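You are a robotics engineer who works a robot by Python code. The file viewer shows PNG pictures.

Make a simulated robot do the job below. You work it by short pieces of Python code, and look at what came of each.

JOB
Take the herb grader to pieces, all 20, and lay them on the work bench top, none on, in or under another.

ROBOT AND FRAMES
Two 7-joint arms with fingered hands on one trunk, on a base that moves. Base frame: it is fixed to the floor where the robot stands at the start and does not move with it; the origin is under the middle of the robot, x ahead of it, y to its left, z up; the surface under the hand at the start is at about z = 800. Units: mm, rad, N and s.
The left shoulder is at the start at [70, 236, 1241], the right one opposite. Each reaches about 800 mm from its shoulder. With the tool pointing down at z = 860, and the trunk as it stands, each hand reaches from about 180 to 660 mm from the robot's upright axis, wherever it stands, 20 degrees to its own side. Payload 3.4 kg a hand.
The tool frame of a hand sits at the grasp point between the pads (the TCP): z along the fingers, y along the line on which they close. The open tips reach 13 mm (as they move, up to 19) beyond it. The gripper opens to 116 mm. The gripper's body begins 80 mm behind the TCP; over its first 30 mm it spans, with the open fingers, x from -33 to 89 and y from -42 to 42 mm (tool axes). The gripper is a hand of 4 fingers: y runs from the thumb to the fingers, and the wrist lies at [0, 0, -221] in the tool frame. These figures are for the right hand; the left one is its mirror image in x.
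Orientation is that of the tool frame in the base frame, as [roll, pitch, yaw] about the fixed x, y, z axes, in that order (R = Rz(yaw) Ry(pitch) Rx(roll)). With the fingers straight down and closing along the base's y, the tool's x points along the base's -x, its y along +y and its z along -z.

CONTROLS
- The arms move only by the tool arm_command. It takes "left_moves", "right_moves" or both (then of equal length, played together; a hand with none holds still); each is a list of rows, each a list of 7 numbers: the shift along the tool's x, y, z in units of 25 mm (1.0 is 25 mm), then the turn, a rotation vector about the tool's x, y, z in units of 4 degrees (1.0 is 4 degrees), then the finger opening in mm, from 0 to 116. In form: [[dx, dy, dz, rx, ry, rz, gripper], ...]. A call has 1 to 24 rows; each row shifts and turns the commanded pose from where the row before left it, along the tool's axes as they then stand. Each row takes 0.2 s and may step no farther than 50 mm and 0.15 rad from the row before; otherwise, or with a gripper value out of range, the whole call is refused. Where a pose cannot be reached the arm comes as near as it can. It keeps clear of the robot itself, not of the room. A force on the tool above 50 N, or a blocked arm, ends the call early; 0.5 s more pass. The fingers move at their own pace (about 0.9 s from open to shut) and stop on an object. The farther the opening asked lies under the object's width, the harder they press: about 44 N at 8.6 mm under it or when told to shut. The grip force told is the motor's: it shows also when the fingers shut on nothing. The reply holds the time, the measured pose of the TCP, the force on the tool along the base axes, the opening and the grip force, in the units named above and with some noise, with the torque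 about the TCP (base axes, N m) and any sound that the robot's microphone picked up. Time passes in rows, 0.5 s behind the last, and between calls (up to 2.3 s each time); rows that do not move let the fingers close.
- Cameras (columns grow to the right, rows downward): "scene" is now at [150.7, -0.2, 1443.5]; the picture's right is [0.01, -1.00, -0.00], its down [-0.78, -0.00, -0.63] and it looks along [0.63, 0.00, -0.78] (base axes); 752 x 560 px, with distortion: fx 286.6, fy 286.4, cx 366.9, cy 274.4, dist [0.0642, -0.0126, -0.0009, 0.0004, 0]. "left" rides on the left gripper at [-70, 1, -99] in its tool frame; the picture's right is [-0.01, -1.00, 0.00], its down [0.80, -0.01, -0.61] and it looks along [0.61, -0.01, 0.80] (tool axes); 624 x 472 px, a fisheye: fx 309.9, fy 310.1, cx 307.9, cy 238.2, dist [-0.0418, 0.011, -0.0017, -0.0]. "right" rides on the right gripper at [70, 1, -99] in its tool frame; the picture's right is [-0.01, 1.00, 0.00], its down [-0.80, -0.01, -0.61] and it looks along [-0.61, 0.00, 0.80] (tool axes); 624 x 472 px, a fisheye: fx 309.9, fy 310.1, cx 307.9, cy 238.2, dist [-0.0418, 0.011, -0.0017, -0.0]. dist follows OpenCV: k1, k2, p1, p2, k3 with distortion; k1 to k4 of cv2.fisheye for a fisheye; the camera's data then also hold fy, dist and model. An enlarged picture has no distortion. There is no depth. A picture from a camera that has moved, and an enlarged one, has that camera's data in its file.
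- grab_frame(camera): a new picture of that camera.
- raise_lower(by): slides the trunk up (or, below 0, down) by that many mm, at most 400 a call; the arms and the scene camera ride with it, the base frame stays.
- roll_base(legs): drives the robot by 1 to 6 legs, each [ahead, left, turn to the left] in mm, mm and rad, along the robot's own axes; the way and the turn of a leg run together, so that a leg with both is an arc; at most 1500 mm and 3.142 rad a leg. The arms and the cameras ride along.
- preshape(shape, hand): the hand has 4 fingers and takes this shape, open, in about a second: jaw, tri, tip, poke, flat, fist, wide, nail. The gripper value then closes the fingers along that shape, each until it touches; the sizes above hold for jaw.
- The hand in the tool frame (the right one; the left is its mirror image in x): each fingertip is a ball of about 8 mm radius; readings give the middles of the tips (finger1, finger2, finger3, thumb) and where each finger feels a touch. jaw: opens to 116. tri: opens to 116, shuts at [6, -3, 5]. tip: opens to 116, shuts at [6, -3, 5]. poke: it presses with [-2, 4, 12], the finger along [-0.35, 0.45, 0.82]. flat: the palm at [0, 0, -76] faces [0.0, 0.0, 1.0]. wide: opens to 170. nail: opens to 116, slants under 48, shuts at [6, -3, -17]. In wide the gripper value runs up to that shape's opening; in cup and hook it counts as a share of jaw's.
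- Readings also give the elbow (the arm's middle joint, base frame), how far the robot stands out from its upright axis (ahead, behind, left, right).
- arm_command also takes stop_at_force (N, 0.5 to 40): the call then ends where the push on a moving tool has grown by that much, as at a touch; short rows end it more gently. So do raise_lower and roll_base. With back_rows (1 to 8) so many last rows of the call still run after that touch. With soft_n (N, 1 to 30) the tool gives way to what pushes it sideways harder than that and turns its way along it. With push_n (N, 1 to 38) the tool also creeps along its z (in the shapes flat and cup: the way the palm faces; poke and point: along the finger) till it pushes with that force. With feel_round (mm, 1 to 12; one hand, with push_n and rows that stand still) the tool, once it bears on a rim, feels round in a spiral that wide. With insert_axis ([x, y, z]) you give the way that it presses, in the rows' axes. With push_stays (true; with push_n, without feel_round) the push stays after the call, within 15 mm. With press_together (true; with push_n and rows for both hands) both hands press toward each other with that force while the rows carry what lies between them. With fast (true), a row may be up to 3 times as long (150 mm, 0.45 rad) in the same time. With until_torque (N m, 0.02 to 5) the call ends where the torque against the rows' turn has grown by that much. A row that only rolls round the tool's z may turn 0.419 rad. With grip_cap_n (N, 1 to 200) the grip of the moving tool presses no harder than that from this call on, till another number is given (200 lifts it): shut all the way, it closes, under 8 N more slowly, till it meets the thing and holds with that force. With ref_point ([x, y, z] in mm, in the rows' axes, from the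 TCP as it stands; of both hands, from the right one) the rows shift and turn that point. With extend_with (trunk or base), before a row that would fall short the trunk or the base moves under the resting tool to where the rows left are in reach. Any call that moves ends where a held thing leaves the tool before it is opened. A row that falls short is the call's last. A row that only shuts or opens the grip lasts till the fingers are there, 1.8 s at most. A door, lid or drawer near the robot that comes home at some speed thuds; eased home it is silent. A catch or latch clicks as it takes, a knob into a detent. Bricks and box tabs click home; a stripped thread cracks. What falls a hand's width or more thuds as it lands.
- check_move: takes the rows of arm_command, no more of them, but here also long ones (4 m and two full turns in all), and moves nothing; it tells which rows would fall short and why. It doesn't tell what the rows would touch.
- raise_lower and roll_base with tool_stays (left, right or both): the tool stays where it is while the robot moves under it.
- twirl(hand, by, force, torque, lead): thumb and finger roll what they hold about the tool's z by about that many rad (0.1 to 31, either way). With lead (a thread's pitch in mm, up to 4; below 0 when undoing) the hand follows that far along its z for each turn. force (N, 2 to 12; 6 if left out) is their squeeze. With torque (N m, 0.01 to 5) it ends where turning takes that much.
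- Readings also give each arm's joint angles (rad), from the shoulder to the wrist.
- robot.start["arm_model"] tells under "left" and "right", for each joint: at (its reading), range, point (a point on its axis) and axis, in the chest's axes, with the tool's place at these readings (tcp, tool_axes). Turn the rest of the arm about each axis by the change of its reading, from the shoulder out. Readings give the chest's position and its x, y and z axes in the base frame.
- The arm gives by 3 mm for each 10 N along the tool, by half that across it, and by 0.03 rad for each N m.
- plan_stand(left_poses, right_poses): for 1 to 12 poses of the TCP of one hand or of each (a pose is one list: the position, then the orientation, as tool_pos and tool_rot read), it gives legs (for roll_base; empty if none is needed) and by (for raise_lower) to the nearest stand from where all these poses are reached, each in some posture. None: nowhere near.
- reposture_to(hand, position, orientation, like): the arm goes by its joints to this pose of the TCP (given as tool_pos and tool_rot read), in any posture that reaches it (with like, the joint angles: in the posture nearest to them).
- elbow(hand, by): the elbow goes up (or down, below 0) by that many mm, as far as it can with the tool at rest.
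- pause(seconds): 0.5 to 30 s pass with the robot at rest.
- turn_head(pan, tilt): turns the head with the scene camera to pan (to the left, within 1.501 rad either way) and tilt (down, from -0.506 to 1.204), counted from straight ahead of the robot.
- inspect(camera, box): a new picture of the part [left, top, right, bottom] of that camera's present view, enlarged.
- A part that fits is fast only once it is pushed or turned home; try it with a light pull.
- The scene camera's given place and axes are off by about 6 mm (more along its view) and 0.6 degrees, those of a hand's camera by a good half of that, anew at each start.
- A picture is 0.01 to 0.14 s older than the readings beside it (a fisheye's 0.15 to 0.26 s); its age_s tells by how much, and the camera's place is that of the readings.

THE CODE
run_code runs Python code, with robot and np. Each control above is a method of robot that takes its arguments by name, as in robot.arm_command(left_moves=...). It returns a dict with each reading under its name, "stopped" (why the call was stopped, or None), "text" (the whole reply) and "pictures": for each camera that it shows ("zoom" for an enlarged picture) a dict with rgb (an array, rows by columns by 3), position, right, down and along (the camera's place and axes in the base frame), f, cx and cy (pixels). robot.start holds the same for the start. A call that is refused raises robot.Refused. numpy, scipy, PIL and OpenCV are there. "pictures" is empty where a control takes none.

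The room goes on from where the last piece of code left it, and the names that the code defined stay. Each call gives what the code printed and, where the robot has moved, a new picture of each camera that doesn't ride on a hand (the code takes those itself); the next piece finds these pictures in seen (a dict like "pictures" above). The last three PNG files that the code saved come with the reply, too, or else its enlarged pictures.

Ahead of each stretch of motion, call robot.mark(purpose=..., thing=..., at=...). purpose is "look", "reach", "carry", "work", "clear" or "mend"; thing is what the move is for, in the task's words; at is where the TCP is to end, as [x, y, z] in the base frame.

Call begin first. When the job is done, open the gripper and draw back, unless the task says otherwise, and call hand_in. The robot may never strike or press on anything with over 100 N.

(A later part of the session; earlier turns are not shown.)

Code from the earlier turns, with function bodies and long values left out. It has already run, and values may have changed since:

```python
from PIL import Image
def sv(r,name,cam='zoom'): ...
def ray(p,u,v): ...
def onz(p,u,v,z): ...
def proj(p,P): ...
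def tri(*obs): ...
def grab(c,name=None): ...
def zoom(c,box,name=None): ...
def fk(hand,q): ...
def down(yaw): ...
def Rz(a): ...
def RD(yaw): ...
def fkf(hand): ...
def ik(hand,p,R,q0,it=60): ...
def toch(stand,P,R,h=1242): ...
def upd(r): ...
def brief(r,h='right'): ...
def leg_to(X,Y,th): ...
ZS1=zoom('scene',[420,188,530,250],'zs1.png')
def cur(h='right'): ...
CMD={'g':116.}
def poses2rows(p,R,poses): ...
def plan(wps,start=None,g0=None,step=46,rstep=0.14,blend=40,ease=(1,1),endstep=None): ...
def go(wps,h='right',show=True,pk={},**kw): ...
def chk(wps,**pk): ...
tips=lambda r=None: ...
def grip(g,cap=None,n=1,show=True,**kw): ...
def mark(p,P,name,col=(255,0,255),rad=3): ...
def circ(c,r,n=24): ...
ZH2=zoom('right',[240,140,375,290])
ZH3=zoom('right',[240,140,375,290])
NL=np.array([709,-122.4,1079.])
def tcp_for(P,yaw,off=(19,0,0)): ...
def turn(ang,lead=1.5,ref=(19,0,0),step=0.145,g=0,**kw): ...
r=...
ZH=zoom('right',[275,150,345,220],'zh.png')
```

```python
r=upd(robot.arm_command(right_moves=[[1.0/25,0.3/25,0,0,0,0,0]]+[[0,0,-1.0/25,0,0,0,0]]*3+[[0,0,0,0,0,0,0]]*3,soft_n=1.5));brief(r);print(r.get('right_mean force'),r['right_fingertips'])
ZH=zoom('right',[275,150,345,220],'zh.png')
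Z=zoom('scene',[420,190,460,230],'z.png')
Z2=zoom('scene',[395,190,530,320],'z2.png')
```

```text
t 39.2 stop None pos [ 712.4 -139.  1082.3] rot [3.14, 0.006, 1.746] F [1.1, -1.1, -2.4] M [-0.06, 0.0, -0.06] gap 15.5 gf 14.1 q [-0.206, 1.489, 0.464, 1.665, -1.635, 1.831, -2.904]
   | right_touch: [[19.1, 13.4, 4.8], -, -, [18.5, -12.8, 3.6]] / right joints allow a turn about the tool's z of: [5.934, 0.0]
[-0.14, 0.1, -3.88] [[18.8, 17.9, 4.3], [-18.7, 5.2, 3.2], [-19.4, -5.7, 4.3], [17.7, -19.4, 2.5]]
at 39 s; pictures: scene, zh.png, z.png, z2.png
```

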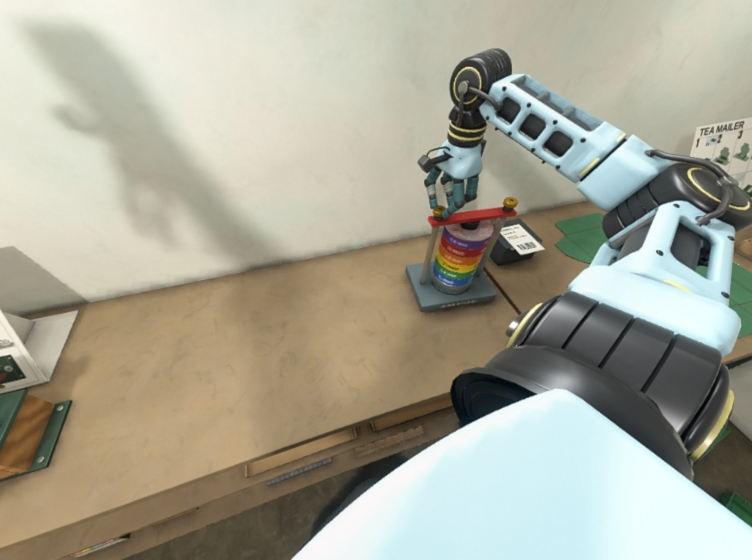

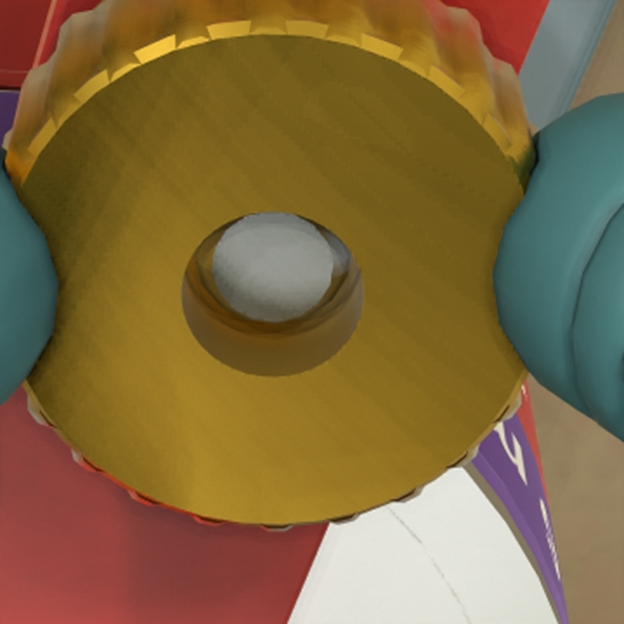

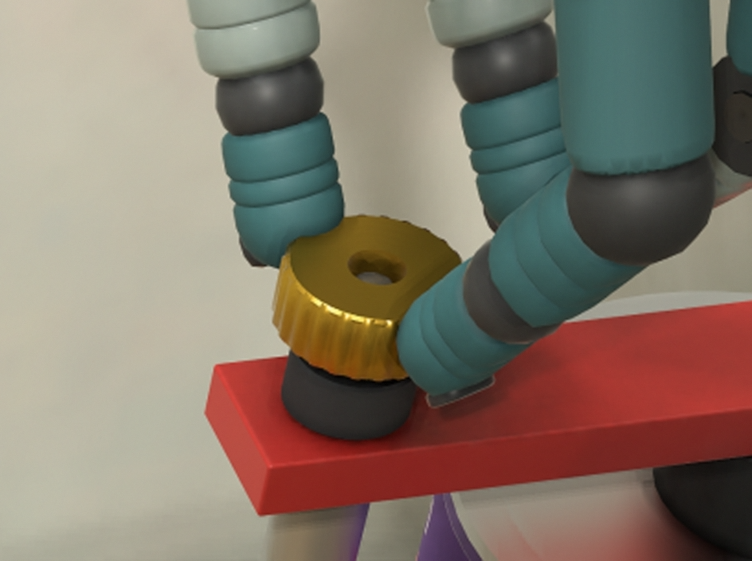

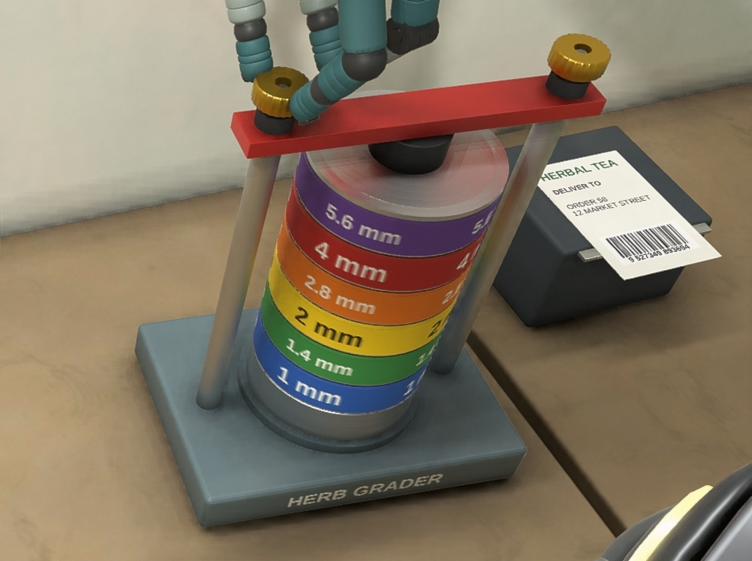

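```python
def depth(p,u,vt,vb,vr,ur0,ur1,uh0,uh1):
    a=onz(p,u,vt,1079);b=onz(p,u,vb,1079);c=(a+b)/2
    for d in np.arange(0,8,.02):
        z=1079-d;rr=np.linalg.norm(onz(p,ur0,(vt+vr)/2,z)-onz(p,ur1,(vt+vr)/2,z))/2
        e=onz(p,u,vr,z)
        if np.linalg.norm((e-c)[:2])>=rr and (e-c)[:2]@(b-c)[:2]>0: return round(d,2),round(rr,2),round(np.linalg.norm(a-b)/2,2)
print(depth(ZH2,306,317,391,366,276,336,262,350),depth(ZH3,300,312,386,361,270,330,256,344),depth(ZH,272,212,376,322,212,333,182,364))
Image.fromarray(ZH2['rgb'][290:420,240:370]).resize((780,780),Image.BICUBIC).save('a.png')
Image.fromarray(ZH['rgb'][160:430,137:407]).resize((780,780),Image.BICUBIC).save('b.png')
Image.open('a2.png').crop((150,150,376,300)).resize((904,600),Image.BICUBIC).save('c.png')
```

```text
(np.float64(2.38), np.float64(2.99), np.float64(4.4)) (np.float64(2.42), np.float64(3.01), np.float64(4.41)) (np.float64(3.02), np.float64(3.01), np.float64(4.42))
at 39 s; pictures: a.png, b.png, c.png
```

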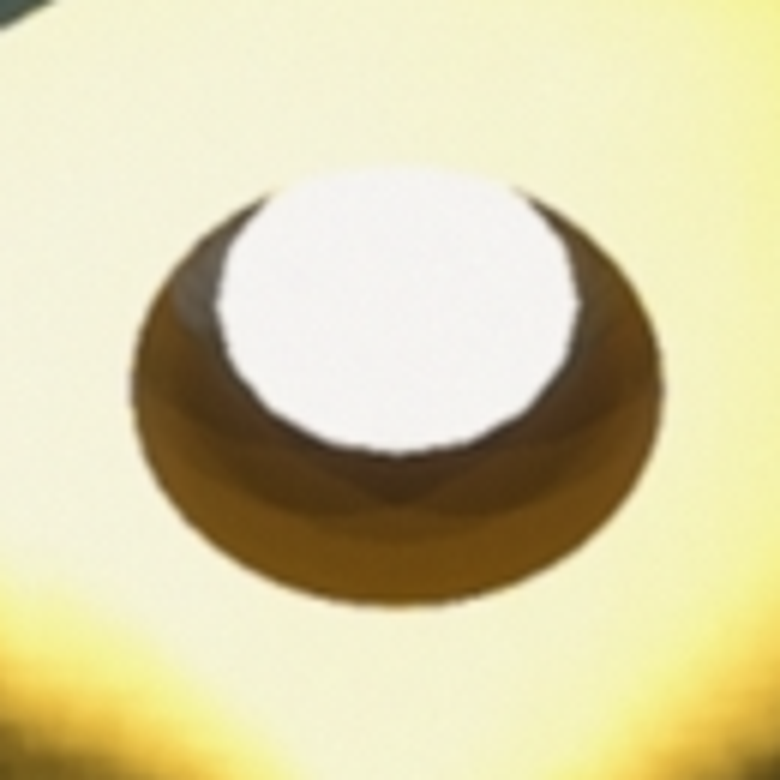

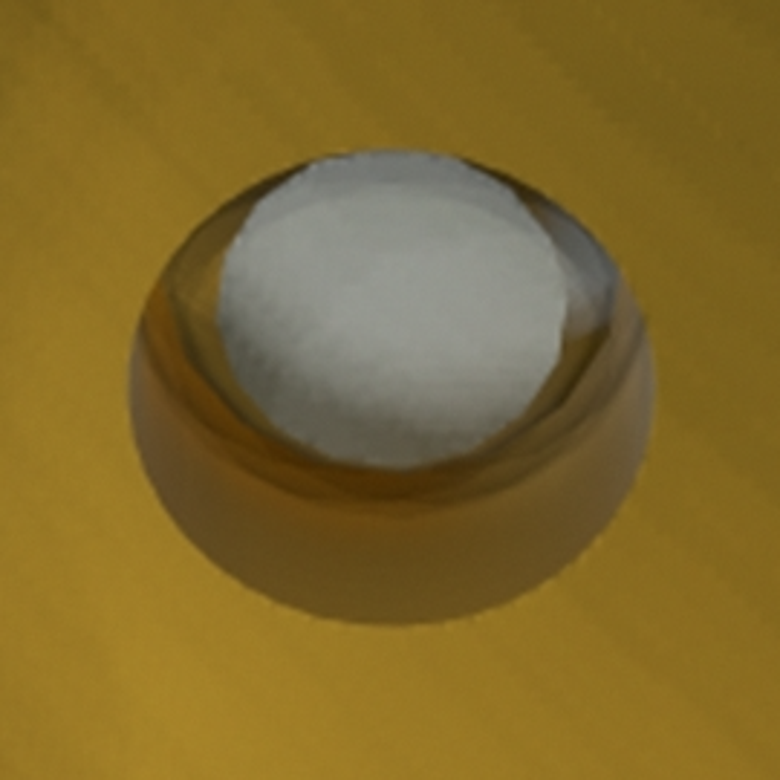

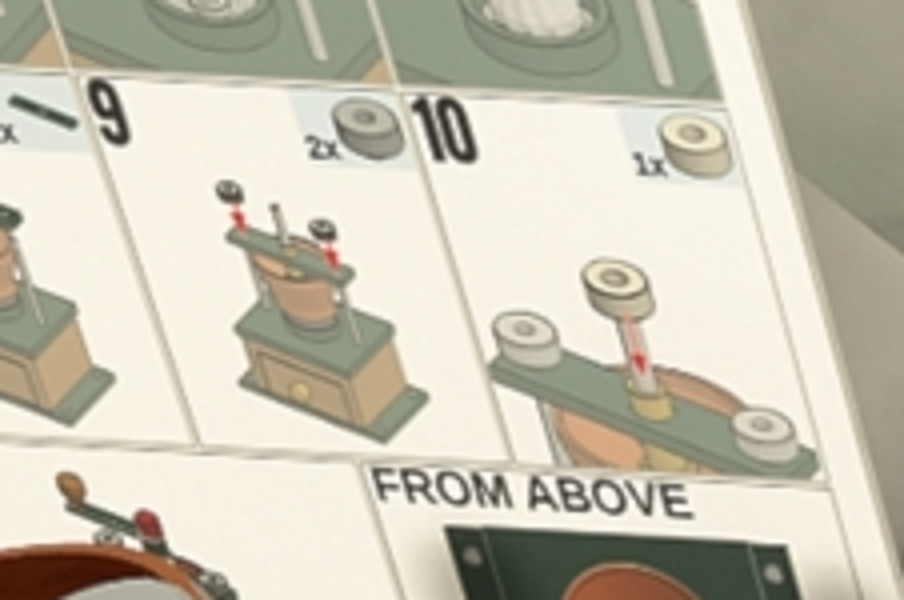

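```python
r=upd(robot.arm_command(right_moves=[[0,0,-1.0/25,0,0,0,0]]*3+[[0,0,0,0,0,0,0]]*3));brief(r);print(r.get('right_mean force'),r['right_fingertips'])
ZH=zoom('right',[275,150,345,220],'zh.png')
Z=zoom('scene',[420,190,460,230],'z.png')
Z3=zoom('scene',[395,190,530,320],'z2.png')
```

```text
t 40.5 stop None pos [ 710.9 -139.3 1082.9] rot [3.14, 0.006, 1.746] F [0.0, -0.8, -7.4] M [-0.16, -0.05, -0.05] gap 15.4 gf 13.6 q [-0.204, 1.491, 0.466, 1.667, -1.635, 1.836, -2.902]
   | right_touch: [[19.6, 12.7, 5.3], -, -, [17.6, -12.9, 4.5]] / right joints allow a turn about the tool's z of: [5.934, 0.0]
[0.48, -0.29, -6.0] [[18.8, 17.9, 4.3], [-18.7, 5.2, 3.2], [-19.4, -5.7, 4.3], [17.7, -19.4, 2.5]]
at 41 s; pictures: scene, zh.png, z.png, z2.png
```

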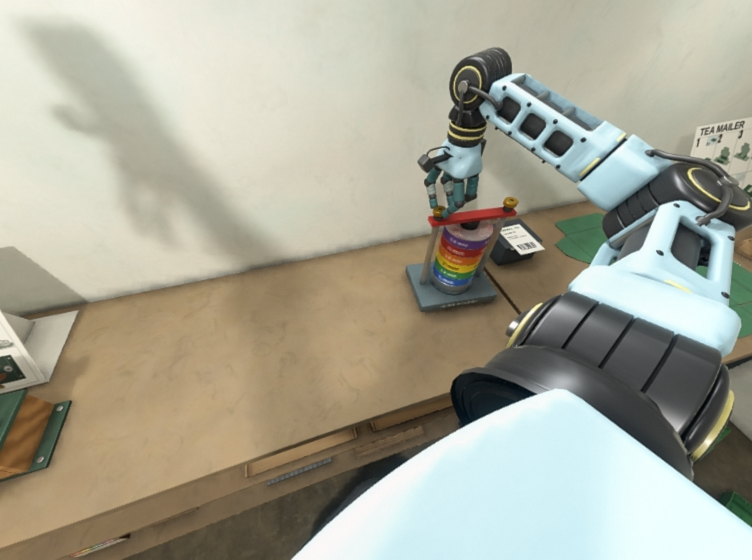

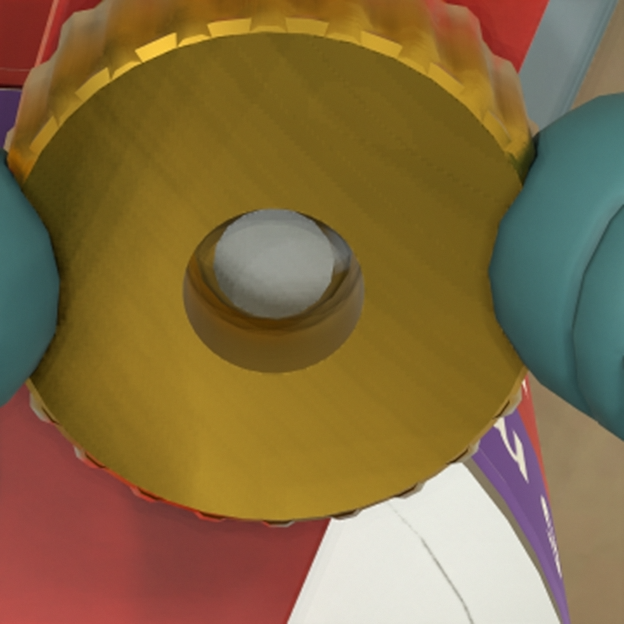

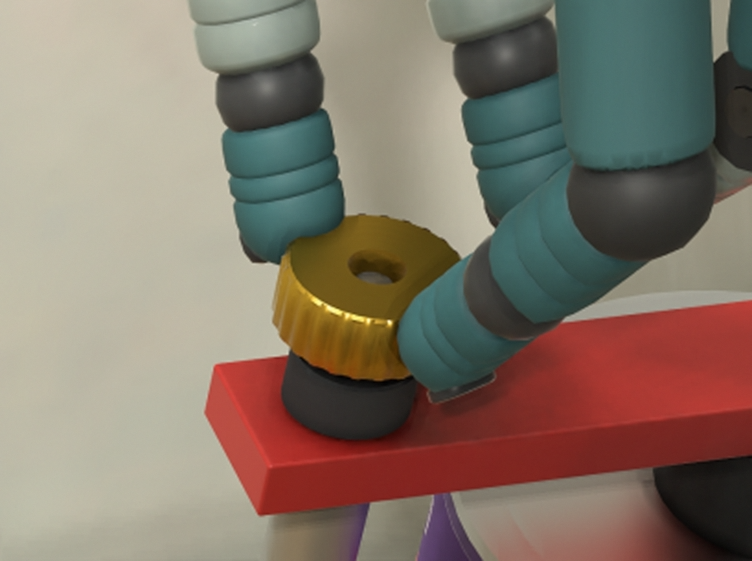

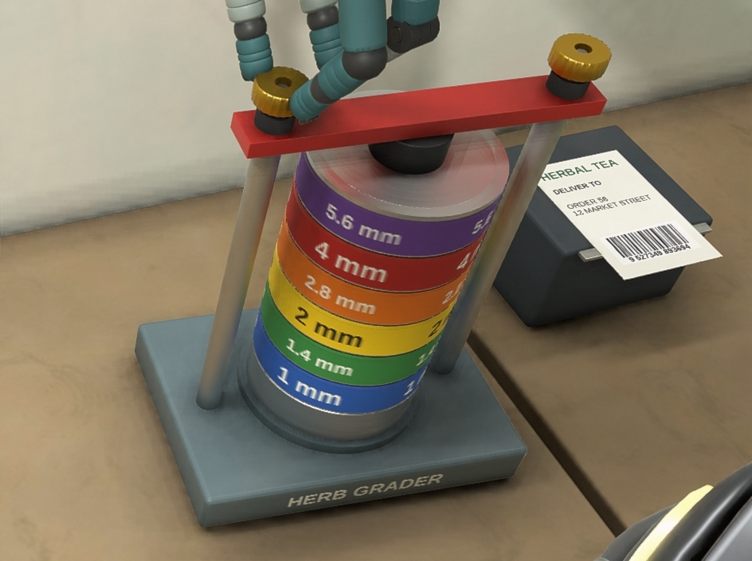

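```python
import os
print(sorted(os.listdir('.')))
Zn=zoom('scene',[420,188,530,250])
print({k:v for k,v in Zn.items() if k!='rgb'},{k:v for k,v in ZS1.items() if k!='rgb'})
a=ZS1['rgb'][160:350,50:220];b=Zn['rgb'][160:350,50:220]
Image.fromarray(np.hstack([a,b])).resize((1360,760),Image.BICUBIC).save('a.png')
```

```text
['.link', '.mark', '.new', '.shown', 'a.png', 'a0.png', 'a1.png', 'a2.png', 'b.png', 'c.png', 'h.png', 'l.png', 'l0.png', 'now.json', 'pics', 'printed.txt', 'r0.png', 'r1.png', 'z.png', 'z2.png', 'za.png', 'zb.png', 'zh.png', 'zl.png', 'zr.png', 'zr1.png', 'zs.png', 'zs1.png', 'zs1b.png', 'zs2.png']
{'position': array([ 291.7,  203.1, 1447.2]), 'right': array([-0.4, -0.9,  0. ]), 'down': array([-0.7,  0.3, -0.7]), 'along': array([ 0.6, -0.2, -0.8]), 'f': 2009.9, 'cx': -369.3, 'cy': 664.5, 'age_s': 0.037} {'position': array([ 290.1,  205.8, 1446. ]), 'right': array([-0.4, -0.9,  0. ]), 'down': array([-0.7,  0.3, -0.7]), 'along': array([ 0.6, -0.2, -0.8]), 'f': 2009.9, 'cx': -369.3, 'cy': 664.5, 'age_s': 0.033}
at 41 s; pictures: a.png
```

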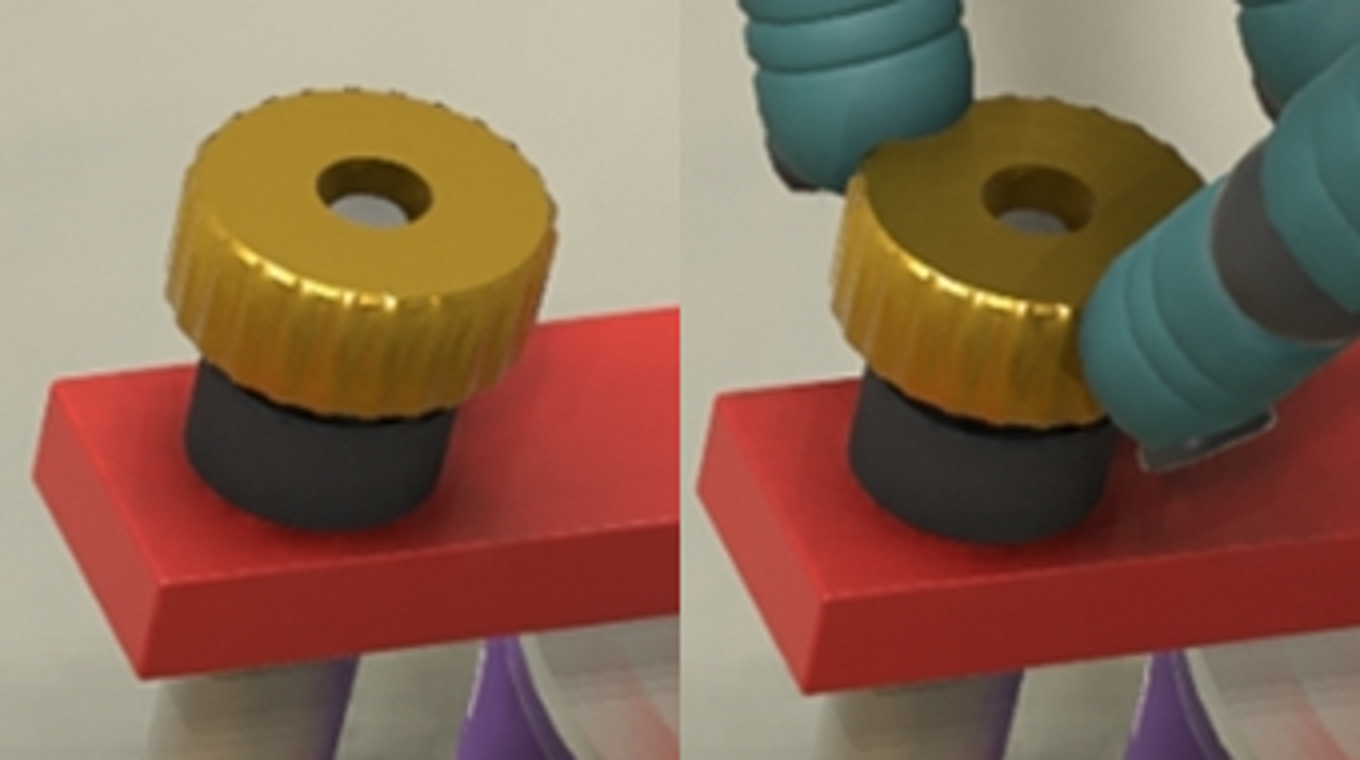

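```python
REF=[18.4,0,0]
def rollrows(ang,step,g,dz=0,ease=True):
    n=int(np.ceil(abs(ang)/step))
    if ease:
        n+=1;w=np.ones(n);w[0]=w[-1]=.5
    else: w=np.ones(n)
    w/=w.sum()
    return [[0,0,dz*x/25,0,0,ang*x/np.radians(4),g] for x in w]
robot.mark(purpose="work",thing="left thumb nut",at=[709,-122,1080])
rows=[[0,0,4/25,0,0,0,0],[0,0,4/25,0,0,0,30],[0,0,0,0,0,0,44]]+rollrows(5.7,0.41,44)
try:
    r=upd(robot.arm_command(right_moves=rows,ref_point=REF))
except robot.Refused as e:
    print('refused',e);r=upd(robot.arm_command(right_moves=rows,ref_point=REF,fast=True))
CMD['g']=44;brief(r);p,R=cur();print('pinch',p+R@np.array([18.4,0,5.]))
ZH=zoom('right',[240,115,375,265]);mark(ZH,np.vstack([tips(),circ(NL,14),[NL]]),'zh.png')
```

```text
refused row 4 steps farther than a row can; nothing moved
t 45.3 stop None pos [ 722.2 -134.7 1077.9] rot [-3.139, 0.005, 2.331] F [-0.8, 0.5, 0.8] M [0.04, -0.01, -0.01] gap 43.6 gf 0.1 q [-0.183, 1.587, 0.353, 1.627, -1.553, 1.737, 2.798]
   | right joints allow a turn about the tool's z of: [0.175, -5.76]
pinch [ 709.5 -121.4 1072.8]
at 45 s; pictures: scene, zh.png
```

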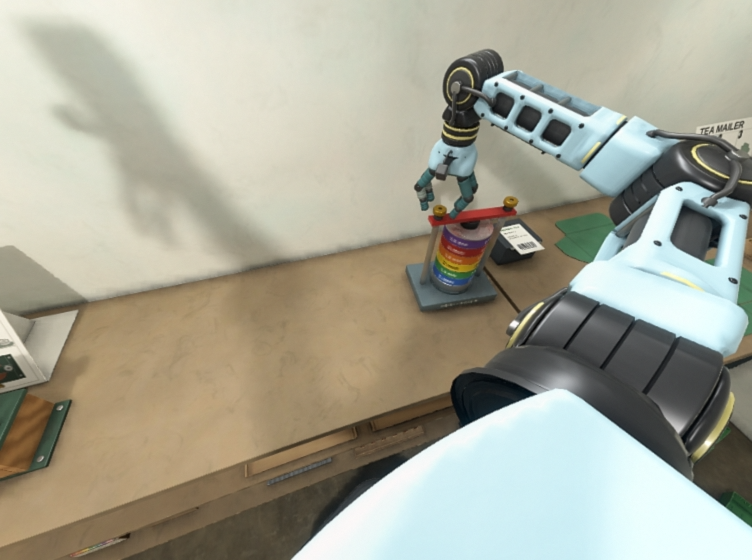

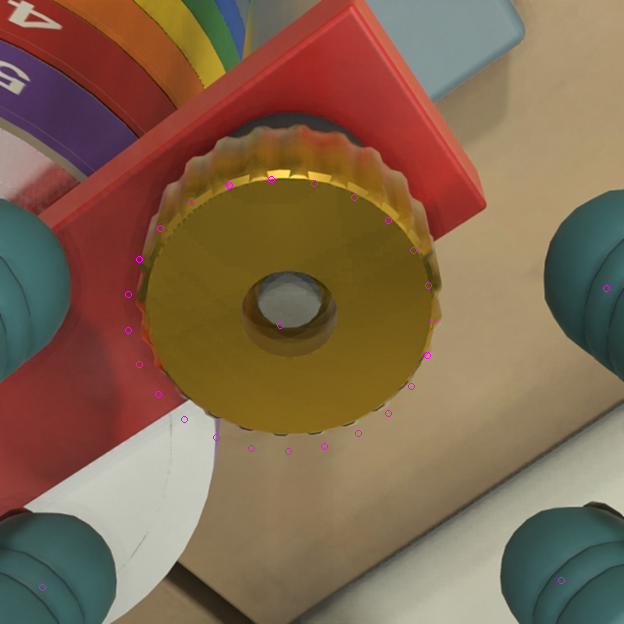

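```python
r=upd(robot.arm_command(right_moves=[[-0.8/25,-1.2/25,-1/25,0,0,0,30],[0,0,0,0,0,0,0],[0,0,0,0,0,0,0],[0,0,0,0,0,0,0]],grip_cap_n=14));CMD['g']=0;brief(r);print(r.get('right_mean force'))
def pinch(): 
    p,R=cur();return p+R@np.array([18.4,0,5.])
rows=rollrows(-5.65,0.148,0,ease=False)
for i in range(0,len(rows),20):
    r=upd(robot.arm_command(right_moves=rows[i:i+20],ref_point=REF,soft_n=1.5));brief(r);print('   pinch',pinch())
    if r['stopped']: break
ZH=zoom('right',[275,150,345,220],'zh.png')
Zn=zoom('scene',[420,188,530,250])
a=ZS1['rgb'][160:350,50:220];b=Zn['rgb'][160:350,50:220]
Image.fromarray(np.hstack([a,b])).resize((1360,760),Image.BICUBIC).save('a.png')
```

```text
t 47.2 stop None pos [ 720.1 -134.6 1079.1] rot [-3.138, 0.005, 2.334] F [-0.7, -0.9, 0.0] M [-0.01, 0.03, 0.0] gap 13.2 gf 12.7 q [-0.178, 1.581, 0.356, 1.623, -1.559, 1.745, 2.791]
   | right_touch: [[18.5, 12.7, 5.5], -, -, [17.3, -12.9, 5.0]] / right joints allow a turn about the tool's z of: [0.175, -5.76]
[0.0, -0.32, 0.46]
t 51.8 stop None pos [ 698.9 -105.7 1079.1] rot [-3.14, -0.004, -1.051] F [2.3, -0.1, -0.8] M [-0.01, 0.0, 0.02] gap 14.1 gf 14.5 q [-0.089, 1.457, 0.361, 1.778, -1.635, 1.854, 0.009]
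   | right_touch: [[19.3, 13.0, 4.7], -, -, [17.7, -12.9, 3.8]] / right joints allow a turn about the tool's z of: [2.967, -2.967]
   pinch [ 708.1 -121.7 1074.2]
t 56.1 stop None pos [ 711.9 -138.8 1080.8] rot [-3.139, 0.004, 1.733] F [-2.1, -0.6, -0.7] M [-0.03, 0.04, 0.0] gap 14.1 gf 13.8 q [-0.147, 1.485, 0.407, 1.656, -1.641, 1.836, -2.897]
   | right_touch: [[18.6, 13.0, 4.5], -, -, [17.8, -12.8, 4.0]] / right joints allow a turn about the tool's z of: [5.934, 0.0]
   pinch [ 708.9 -120.7 1075.7]
at 56 s; pictures: scene, zh.png, a.png
```

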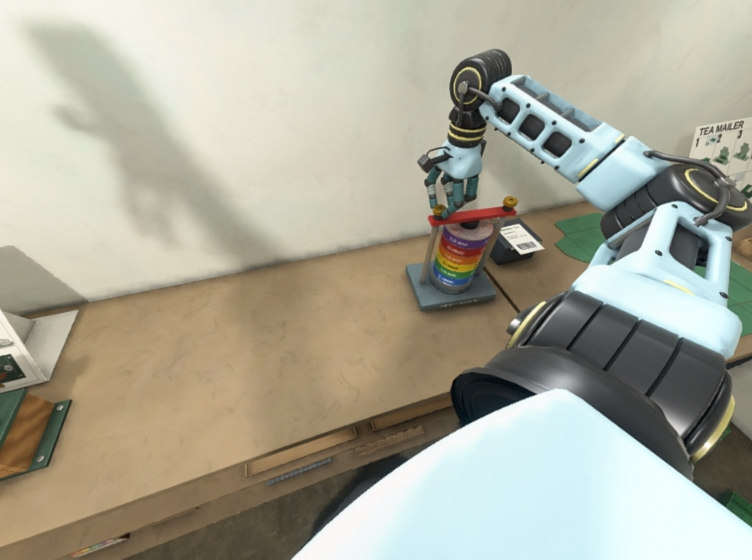

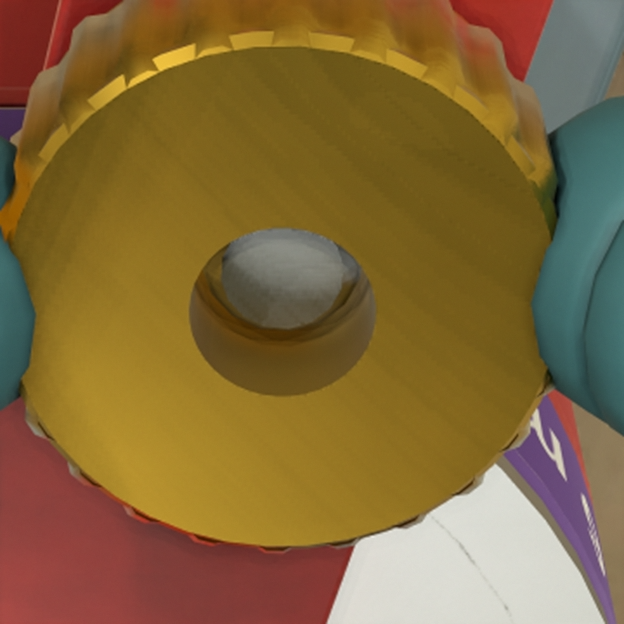

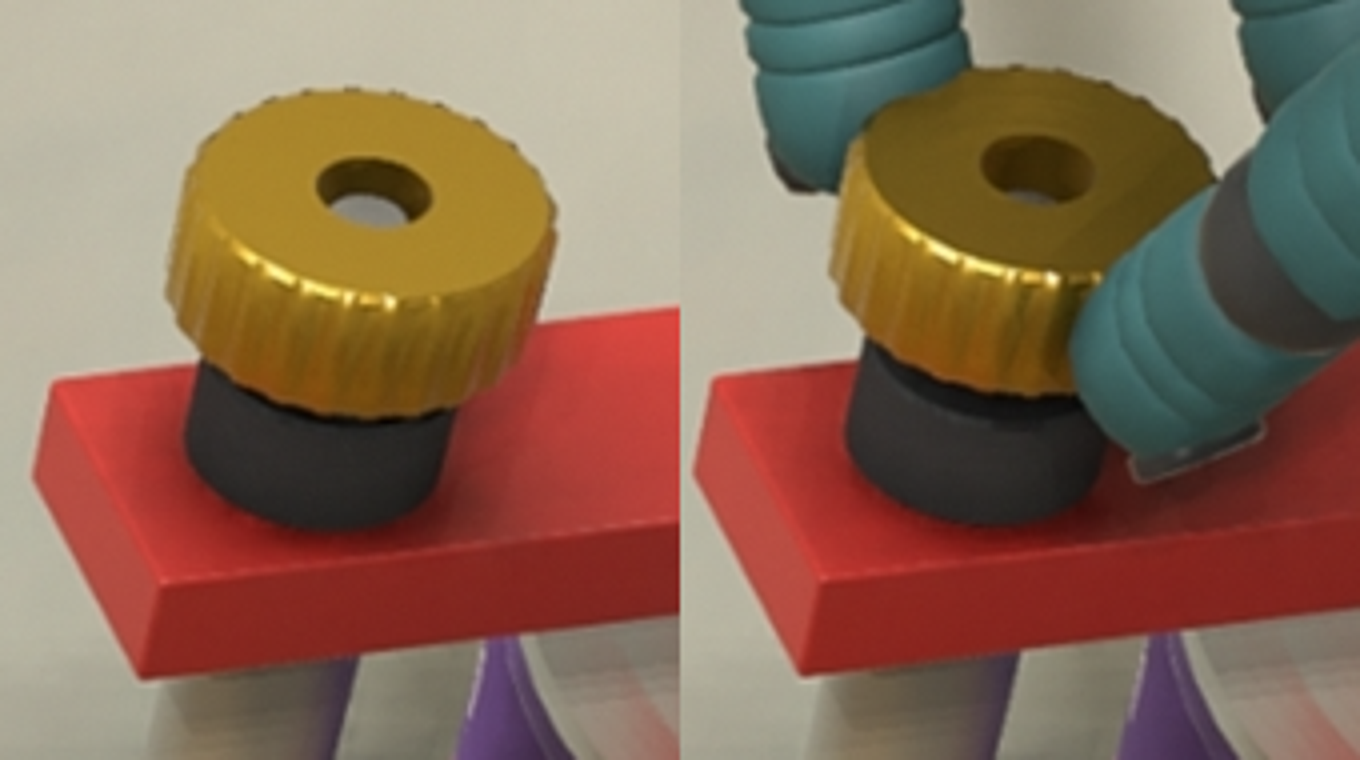

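```python
def stroke(down_mm,ang=5.65,test=True,corr=(-0.6,-1.0)):
    rows=[[0,0,down_mm/25,0,0,0,20],[0,0,0,0,0,0,40]]+rollrows(ang,0.41,40)+[[corr[0]/25,corr[1]/25,0,0,0,0,30]]
    r=upd(robot.arm_command(right_moves=rows,ref_point=REF,fast=True))
    if r['stopped']: brief(r);return r,None
    return undo(ang,test)
def undo(ang,test=True):
    r=upd(robot.arm_command(right_moves=[[0,0,0,0,0,0,0]]*3,grip_cap_n=14));CMD['g']=0
    t=r.get('right_touch');print('grip',t,r['right_wrist_force'],pinch(),'q7',r['right_joint angles'][6])
    rows=rollrows(-ang,0.149,0,ease=False);k=int(np.ceil(len(rows)/np.ceil(len(rows)/24)))
    for i in range(0,len(rows),k):
        r=upd(robot.arm_command(right_moves=rows[i:i+k],ref_point=REF,soft_n=1.5))
        if r['stopped']: brief(r);return r,None
    print(' turned',r.get('right_touch'),r['right_wrist_force'],pinch(),'q7',r['right_joint angles'][6])
    if not test: return r,None
    r=upd(robot.arm_command(right_moves=[[0,0,-2/25,0,0,0,0]]*2+[[0,0,0,0,0,0,0]]*3))
    print(' pull',r['right_mean force'],pinch());return r,r['right_mean force'][2]
r,f=stroke(-0.5)
if f is not None and f<-1.6: r,f=stroke(3.3)
ZH=zoom('right',[275,150,345,220],'zh.png')
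Zn=zoom('scene',[420,188,530,250])
a=ZS1['rgb'][140:350,50:220];b=Zn['rgb'][140:350,50:220]
Image.fromarray(np.hstack([a,b])).resize((1020,630),Image.BICUBIC).save('a.png')
```

```text
grip [[18.7, 13.9, 5.3], None, None, [17.0, -14.3, 3.8]] [0.1, 0.8, 0.8] [ 709.  -122.3 1075.2] q7 2.761
 turned [[19.3, 13.0, 5.7], None, None, [18.2, -13.3, 4.0]] [1.7, -0.1, 0.7] [ 708.  -121.1 1075.6] q7 -2.899
 pull [0.66, -0.86, -4.72] [ 708.8 -121.4 1076.5]
grip [[18.7, 14.1, 5.3], None, None, [18.9, -12.1, 4.9]] [0.4, 0.2, -0.3] [ 707.9 -122.  1074.7] q7 2.754
 turned [[17.7, 13.1, 4.0], None, None, [18.9, -12.8, 4.2]] [-3.2, 0.9, -0.2] [ 709.1 -121.1 1076.7] q7 -2.946
 pull [-3.94, 1.08, -5.6] [ 708.9 -121.6 1077.7]
at 90 s; pictures: scene, zh.png, a.png
```

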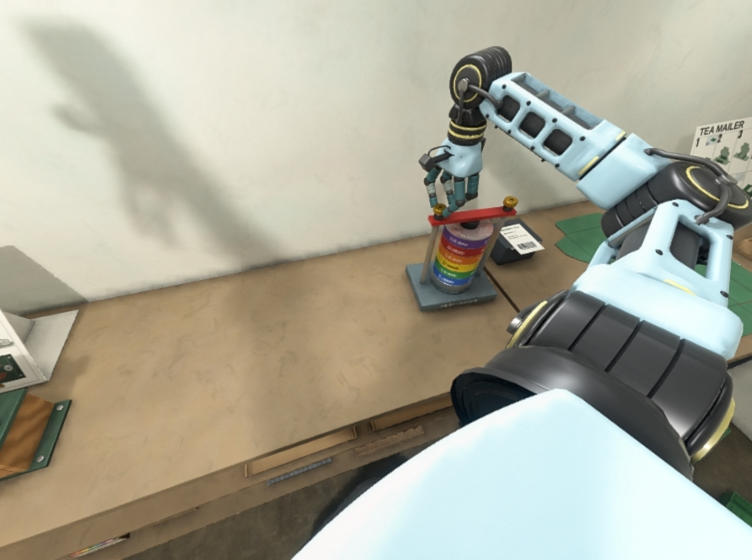

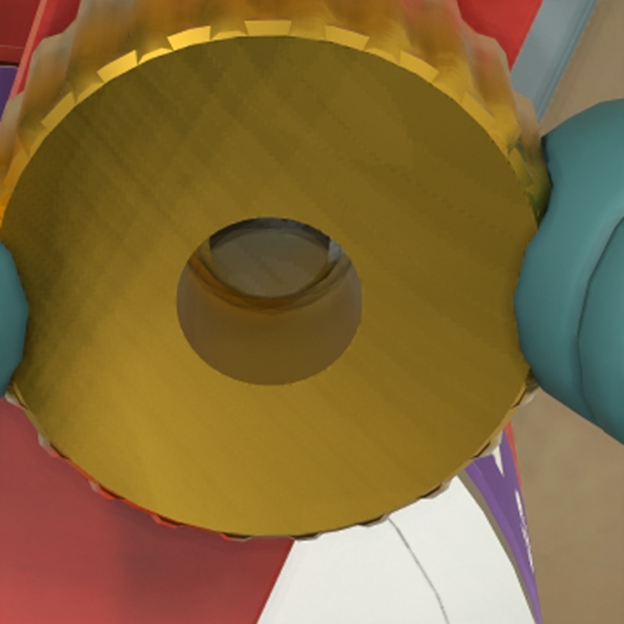

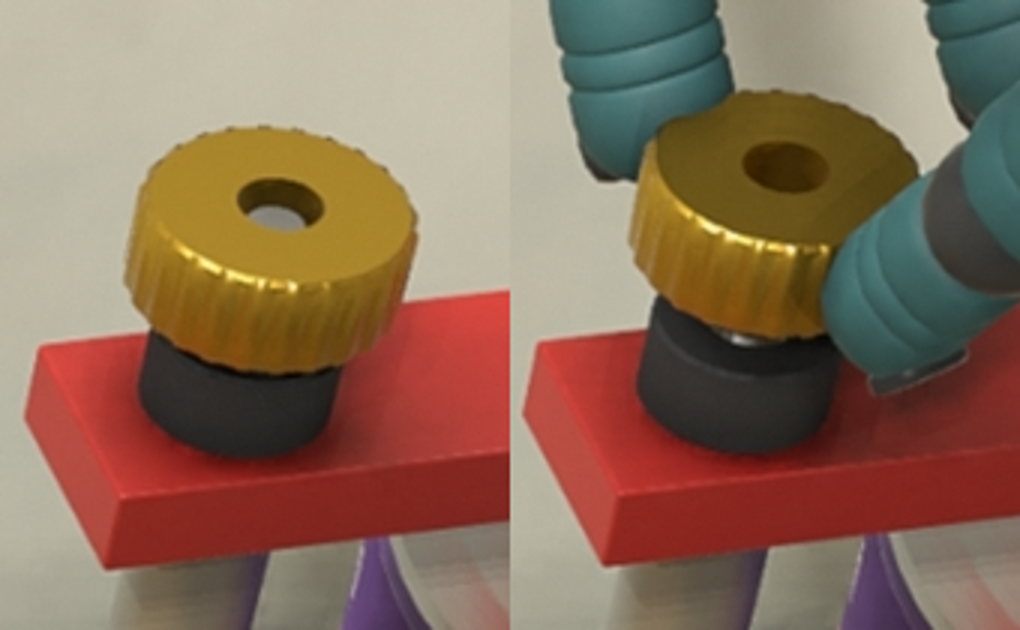

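```python
for k in range(3):
    r,f=stroke(2.5,ang=5.6,corr=(-0.4,-0.6))
    if f is None or f>-1.8: break
print(k,f);brief(r)
ZH=zoom('right',[275,150,345,220],'zh.png')
Zn=zoom('scene',[420,188,530,250])
a=ZS1['rgb'][120:350,50:220];b=Zn['rgb'][120:350,50:220]
Image.fromarray(np.hstack([a,b])).resize((1020,690),Image.BICUBIC).save('a.png')
```

```text
grip [[19.0, 13.2, 4.2], None, None, [17.8, -13.3, 3.7]] [0.4, 0.5, -0.1] [ 709.4 -122.5 1076.1] q7 2.658
 turned [[20.0, 12.9, 4.5], None, None, [18.4, -13.2, 3.8]] [0.4, -1.8, 1.4] [ 708.7 -120.9 1077. ] q7 -2.918
 pull [-0.16, 0.12, -0.48] [ 709.4 -121.9 1080.6]
0 -0.48
t 106.3 stop None pos [ 712.9 -139.9 1085.7] rot [3.139, 0.004, 1.762] F [0.2, 0.4, 0.1] M [0.01, -0.02, 0.0] gap 15.6 gf 14.0 q [-0.129, 1.484, 0.405, 1.653, -1.642, 1.847, -2.927]
   | right_touch: [[19.0, 13.5, 4.1], -, -, [18.6, -13.9, 4.2]] / right joints allow a turn about the tool's z of: [5.934, 0.0]
at 106 s; pictures: scene, zh.png, a.png
```

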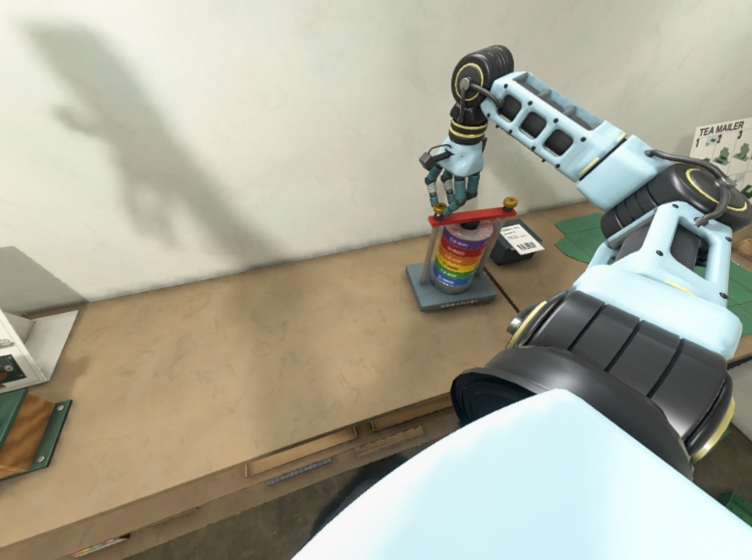

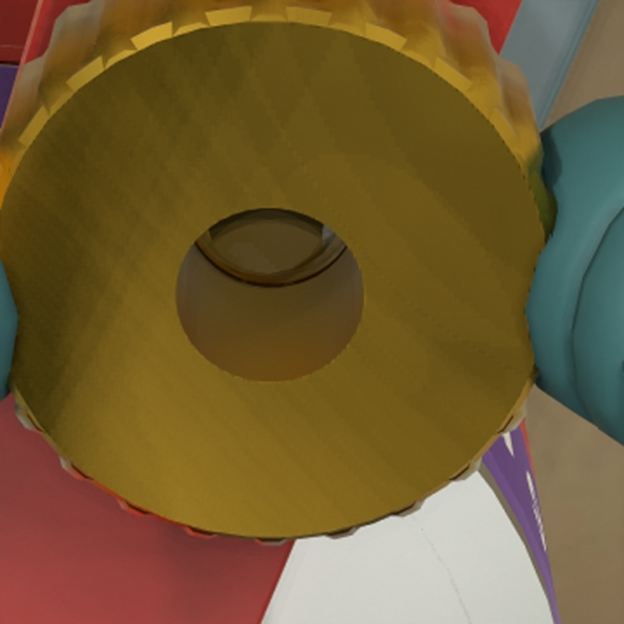

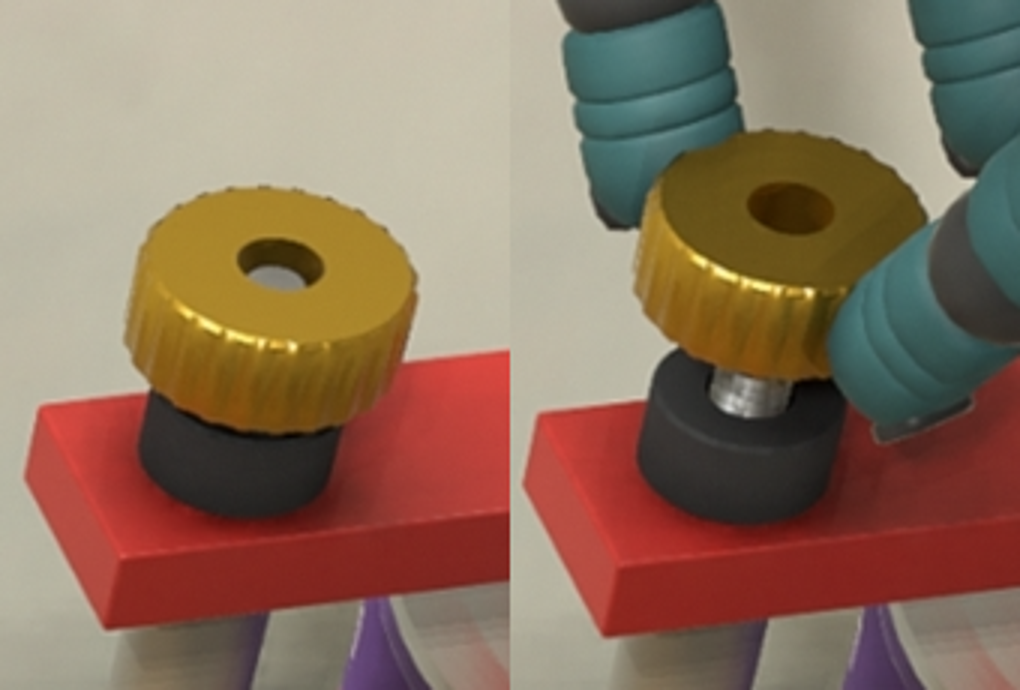

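```python
PO=np.array([18.6,0,0.])
def W(P,yaw,g=None,off=PO): return (np.array(P,float)-RD(yaw)@np.array(off,float),RD(yaw),g)
def yawnow(): 
    p,R=cur();return np.arctan2(-R[1,0],-R[0,0])
def descend(dist,f=3,step=4,g=None,show=True,**kw):
    n=int(np.ceil(dist/step));p,R=cur();d=R.T@np.array([0,0,-dist/n])/25
    r=upd(robot.arm_command(right_moves=[[*map(float,d),0,0,0,CMD['g'] if g is None else g]]*n,stop_at_force=f,**kw))
    if show: brief(r)
    return r
robot.mark(purpose="carry",thing="left thumb nut",at=[510,-240,813])
p,R=cur();y0=yawnow()+2*np.pi
wps=[(p+[0,0,30],R,0),W([570,-170,1120],y0-1.2),W([520,-250,900],2.3),W([520,-255,826],2.2)]
chk(wps,blend=[12,70,40])
r=go(wps,pk=dict(blend=[12,70,40]))
r=descend(22,f=3,step=3)
H=grab('right','h.png');Z=zoom('right',[240,115,375,265],'zh.png')
```

```text
24 right hand would fall short: row 9 (row 9: joint 1, 6 at its end (1 is at the shoulder); short by 10.0 mm and 0.07 rad; another posture of the arm reaches the last pose; with extend_with the robot looks for a place from which the rows are in reach)
right fingertips at the last pose, as now bent (base frame): [[505.0, -265.0, 821.0], [493.0, -228.0, 821.0], [501.0, -222.0, 822.0], [535.0, -243.0, 821.0]]
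24 rows t 108.4 stop None pos [ 588.3 -170.6 1117.7] rot [3.131, -0.009, 0.823] F [0.9, 0.3, -0.4] M [0.0, -0.03, -0.01] gap 15.6 gf 14.1 q [-1.164, 1.126, 1.627, 2.066, -1.529, 2.011, -1.984]
   | right_touch: [[18.5, 13.1, 4.0], -, -, [17.7, -14.3, 3.9]] / right hand out of reach, approached as far as the arm can: row 9 (row 9: joint 1, 6 at its end (1 is at the shoulder); short by 10.0 mm and 0.07 rad) / right joints allow a turn about the tool's z of: [4.887, -0.873]
t 110.5 stop None pos [ 588.2 -168.6 1095.7] rot [3.133, -0.007, 0.824] F [-0.2, 0.2, -1.5] M [-0.02, 0.02, -0.01] gap 16.0 gf 13.8 q [-1.063, 1.098, 1.491, 2.086, -1.593, 1.997, -1.995]
   | right_touch: [[18.6, 12.4, 3.9], -, -, [17.8, -14.2, 5.0]] / right joints allow a turn about the tool's z of: [4.887, -0.873]
at 111 s; pictures: scene, h.png, zh.png
```

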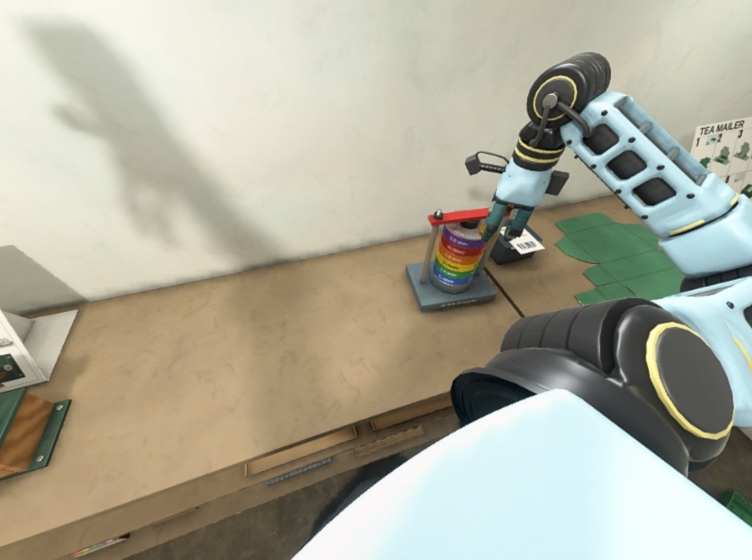

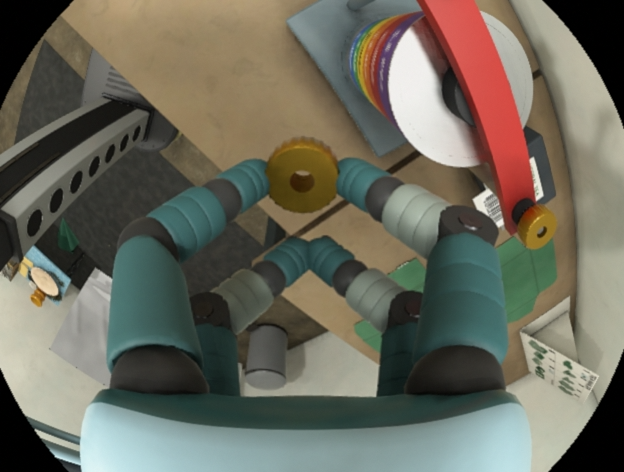

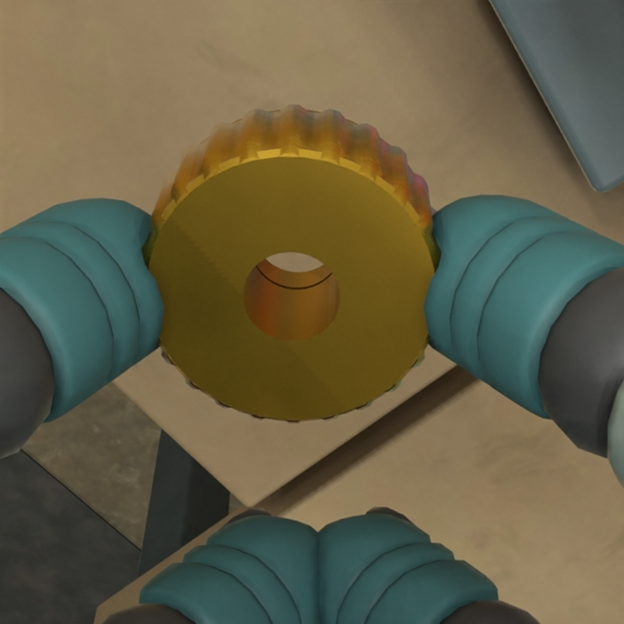

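```python
def chk(wps,quiet=False,**pk):
    rows,poses=plan(wps,**pk);k=int(np.ceil(len(rows)/24))
    if k>1:
        p0,R0_=pk.get('start') or cur();idx=list(range(len(poses)-1,-1,-k))[::-1];rows=poses2rows(p0,R0_,[poses[i] for i in idx])
    t=robot.check_move(right_moves=rows)['text'].split('\n')[0];ok=t.startswith('every row is in reach')
    if not quiet or not ok: print(len(rows),t[:230])
    return ok
_go=go
def go(wps,pk={},**kw):
    if not chk(wps,quiet=True,**pk): raise RuntimeError('path not in reach')
    r=_go(wps,pk=pk,**kw)
    if r['stopped'] or 'out of reach' in r['text']: raise RuntimeError('path ended early: '+str(r['stopped']))
    return r
y0=yawnow()%(2*np.pi);print(y0)
for P in ([520,-255],[540,-190],[550,-130],[560,-60],[500,-60],[500,0],[620,0]):
    print(P,end=' ');chk([W([P[0]*.7+575*.3,P[1]*.7-160*.3,930],2.8),W([*P,812],2.3)])
```

```text
3.965592653589793
[520, -255] 15 every row is in reach
[540, -190] 15 every row is in reach
[550, -130] 15 every row is in reach
[560, -60] 15 every row is in reach
[500, -60] 15 every row is in reach
[500, 0] 15 right hand would fall short: row 9, 10 (row 9: joint 4 at its end (1 is at the shoulder); short by 25.0 mm and 0.122 rad; another posture of the arm reaches the last pose; with extend_with the robot looks for a place from which th
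[620, 0] 15 every row is in reach
at 111 s; pictures: scene
```

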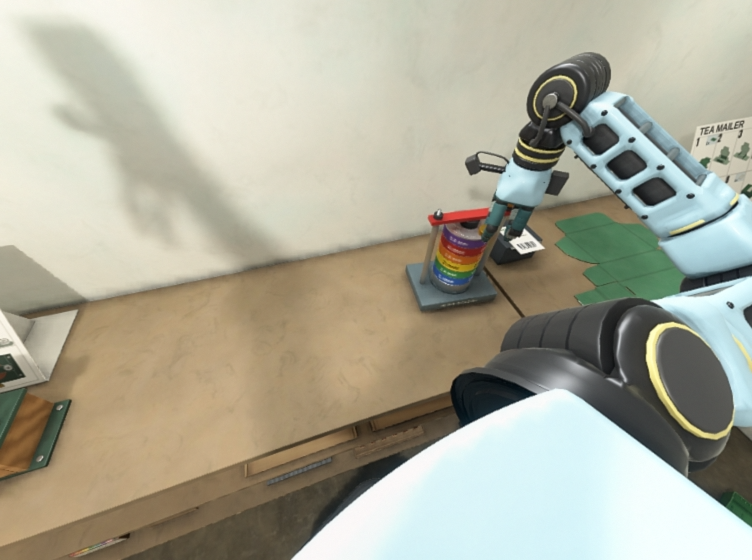

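```python
robot.mark(purpose="carry",thing="left thumb nut",at=[510,-240,813])
r=go([W([535,-228,930],2.8),W([520,-255,850],2.35),W([520,-255,825],2.3)],pk=dict(blend=[60,12]))
r=descend(21,f=3,step=3)
H=grab('right','h.png');Z=zoom('right',[240,115,375,265],'zh.png')
```

```text
15 rows t 114.3 stop None pos [ 508.3 -242.   824.6] rot [3.136, 0.004, -0.844] F [0.5, -0.9, -0.3] M [0.01, -0.02, 0.07] gap 16.0 gf 14.3 q [-0.853, 0.492, 0.876, 1.916, -2.251, 1.541, -0.871]
   | right_touch: [[18.6, 12.1, 3.8], -, -, [17.6, -13.6, 3.7]] / right joints allow a turn about the tool's z of: [4.363, -2.269]
t 115.9 stop stopped in row 6 (right hand): the force on the tool changed by as much as was asked; the commanded pose now lies on the row's line, as far along as the tool got pos [ 507.5 -241.8  815.2] rot [3.138, 0.002, -0.844] F [-0.5, 0.5, 1.6] M [0.01, -0.02, -0.01] gap 15.9 gf 14.0 q [-0.848, 0.49, 0.853, 1.89, -2.264, 1.51, -0.878]
   | right_touch: [[19.0, 11.9, 4.0], -, -, [17.7, -14.1, 4.0]] / right joints allow a turn about the tool's z of: [4.363, -2.269] / stopped in row 6 (right hand): the force on the tool changed by as much as was asked; the commanded pose now lies on the row's line, as far along as the tool got
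at 116 s; pictures: scene, h.png, zh.png
```

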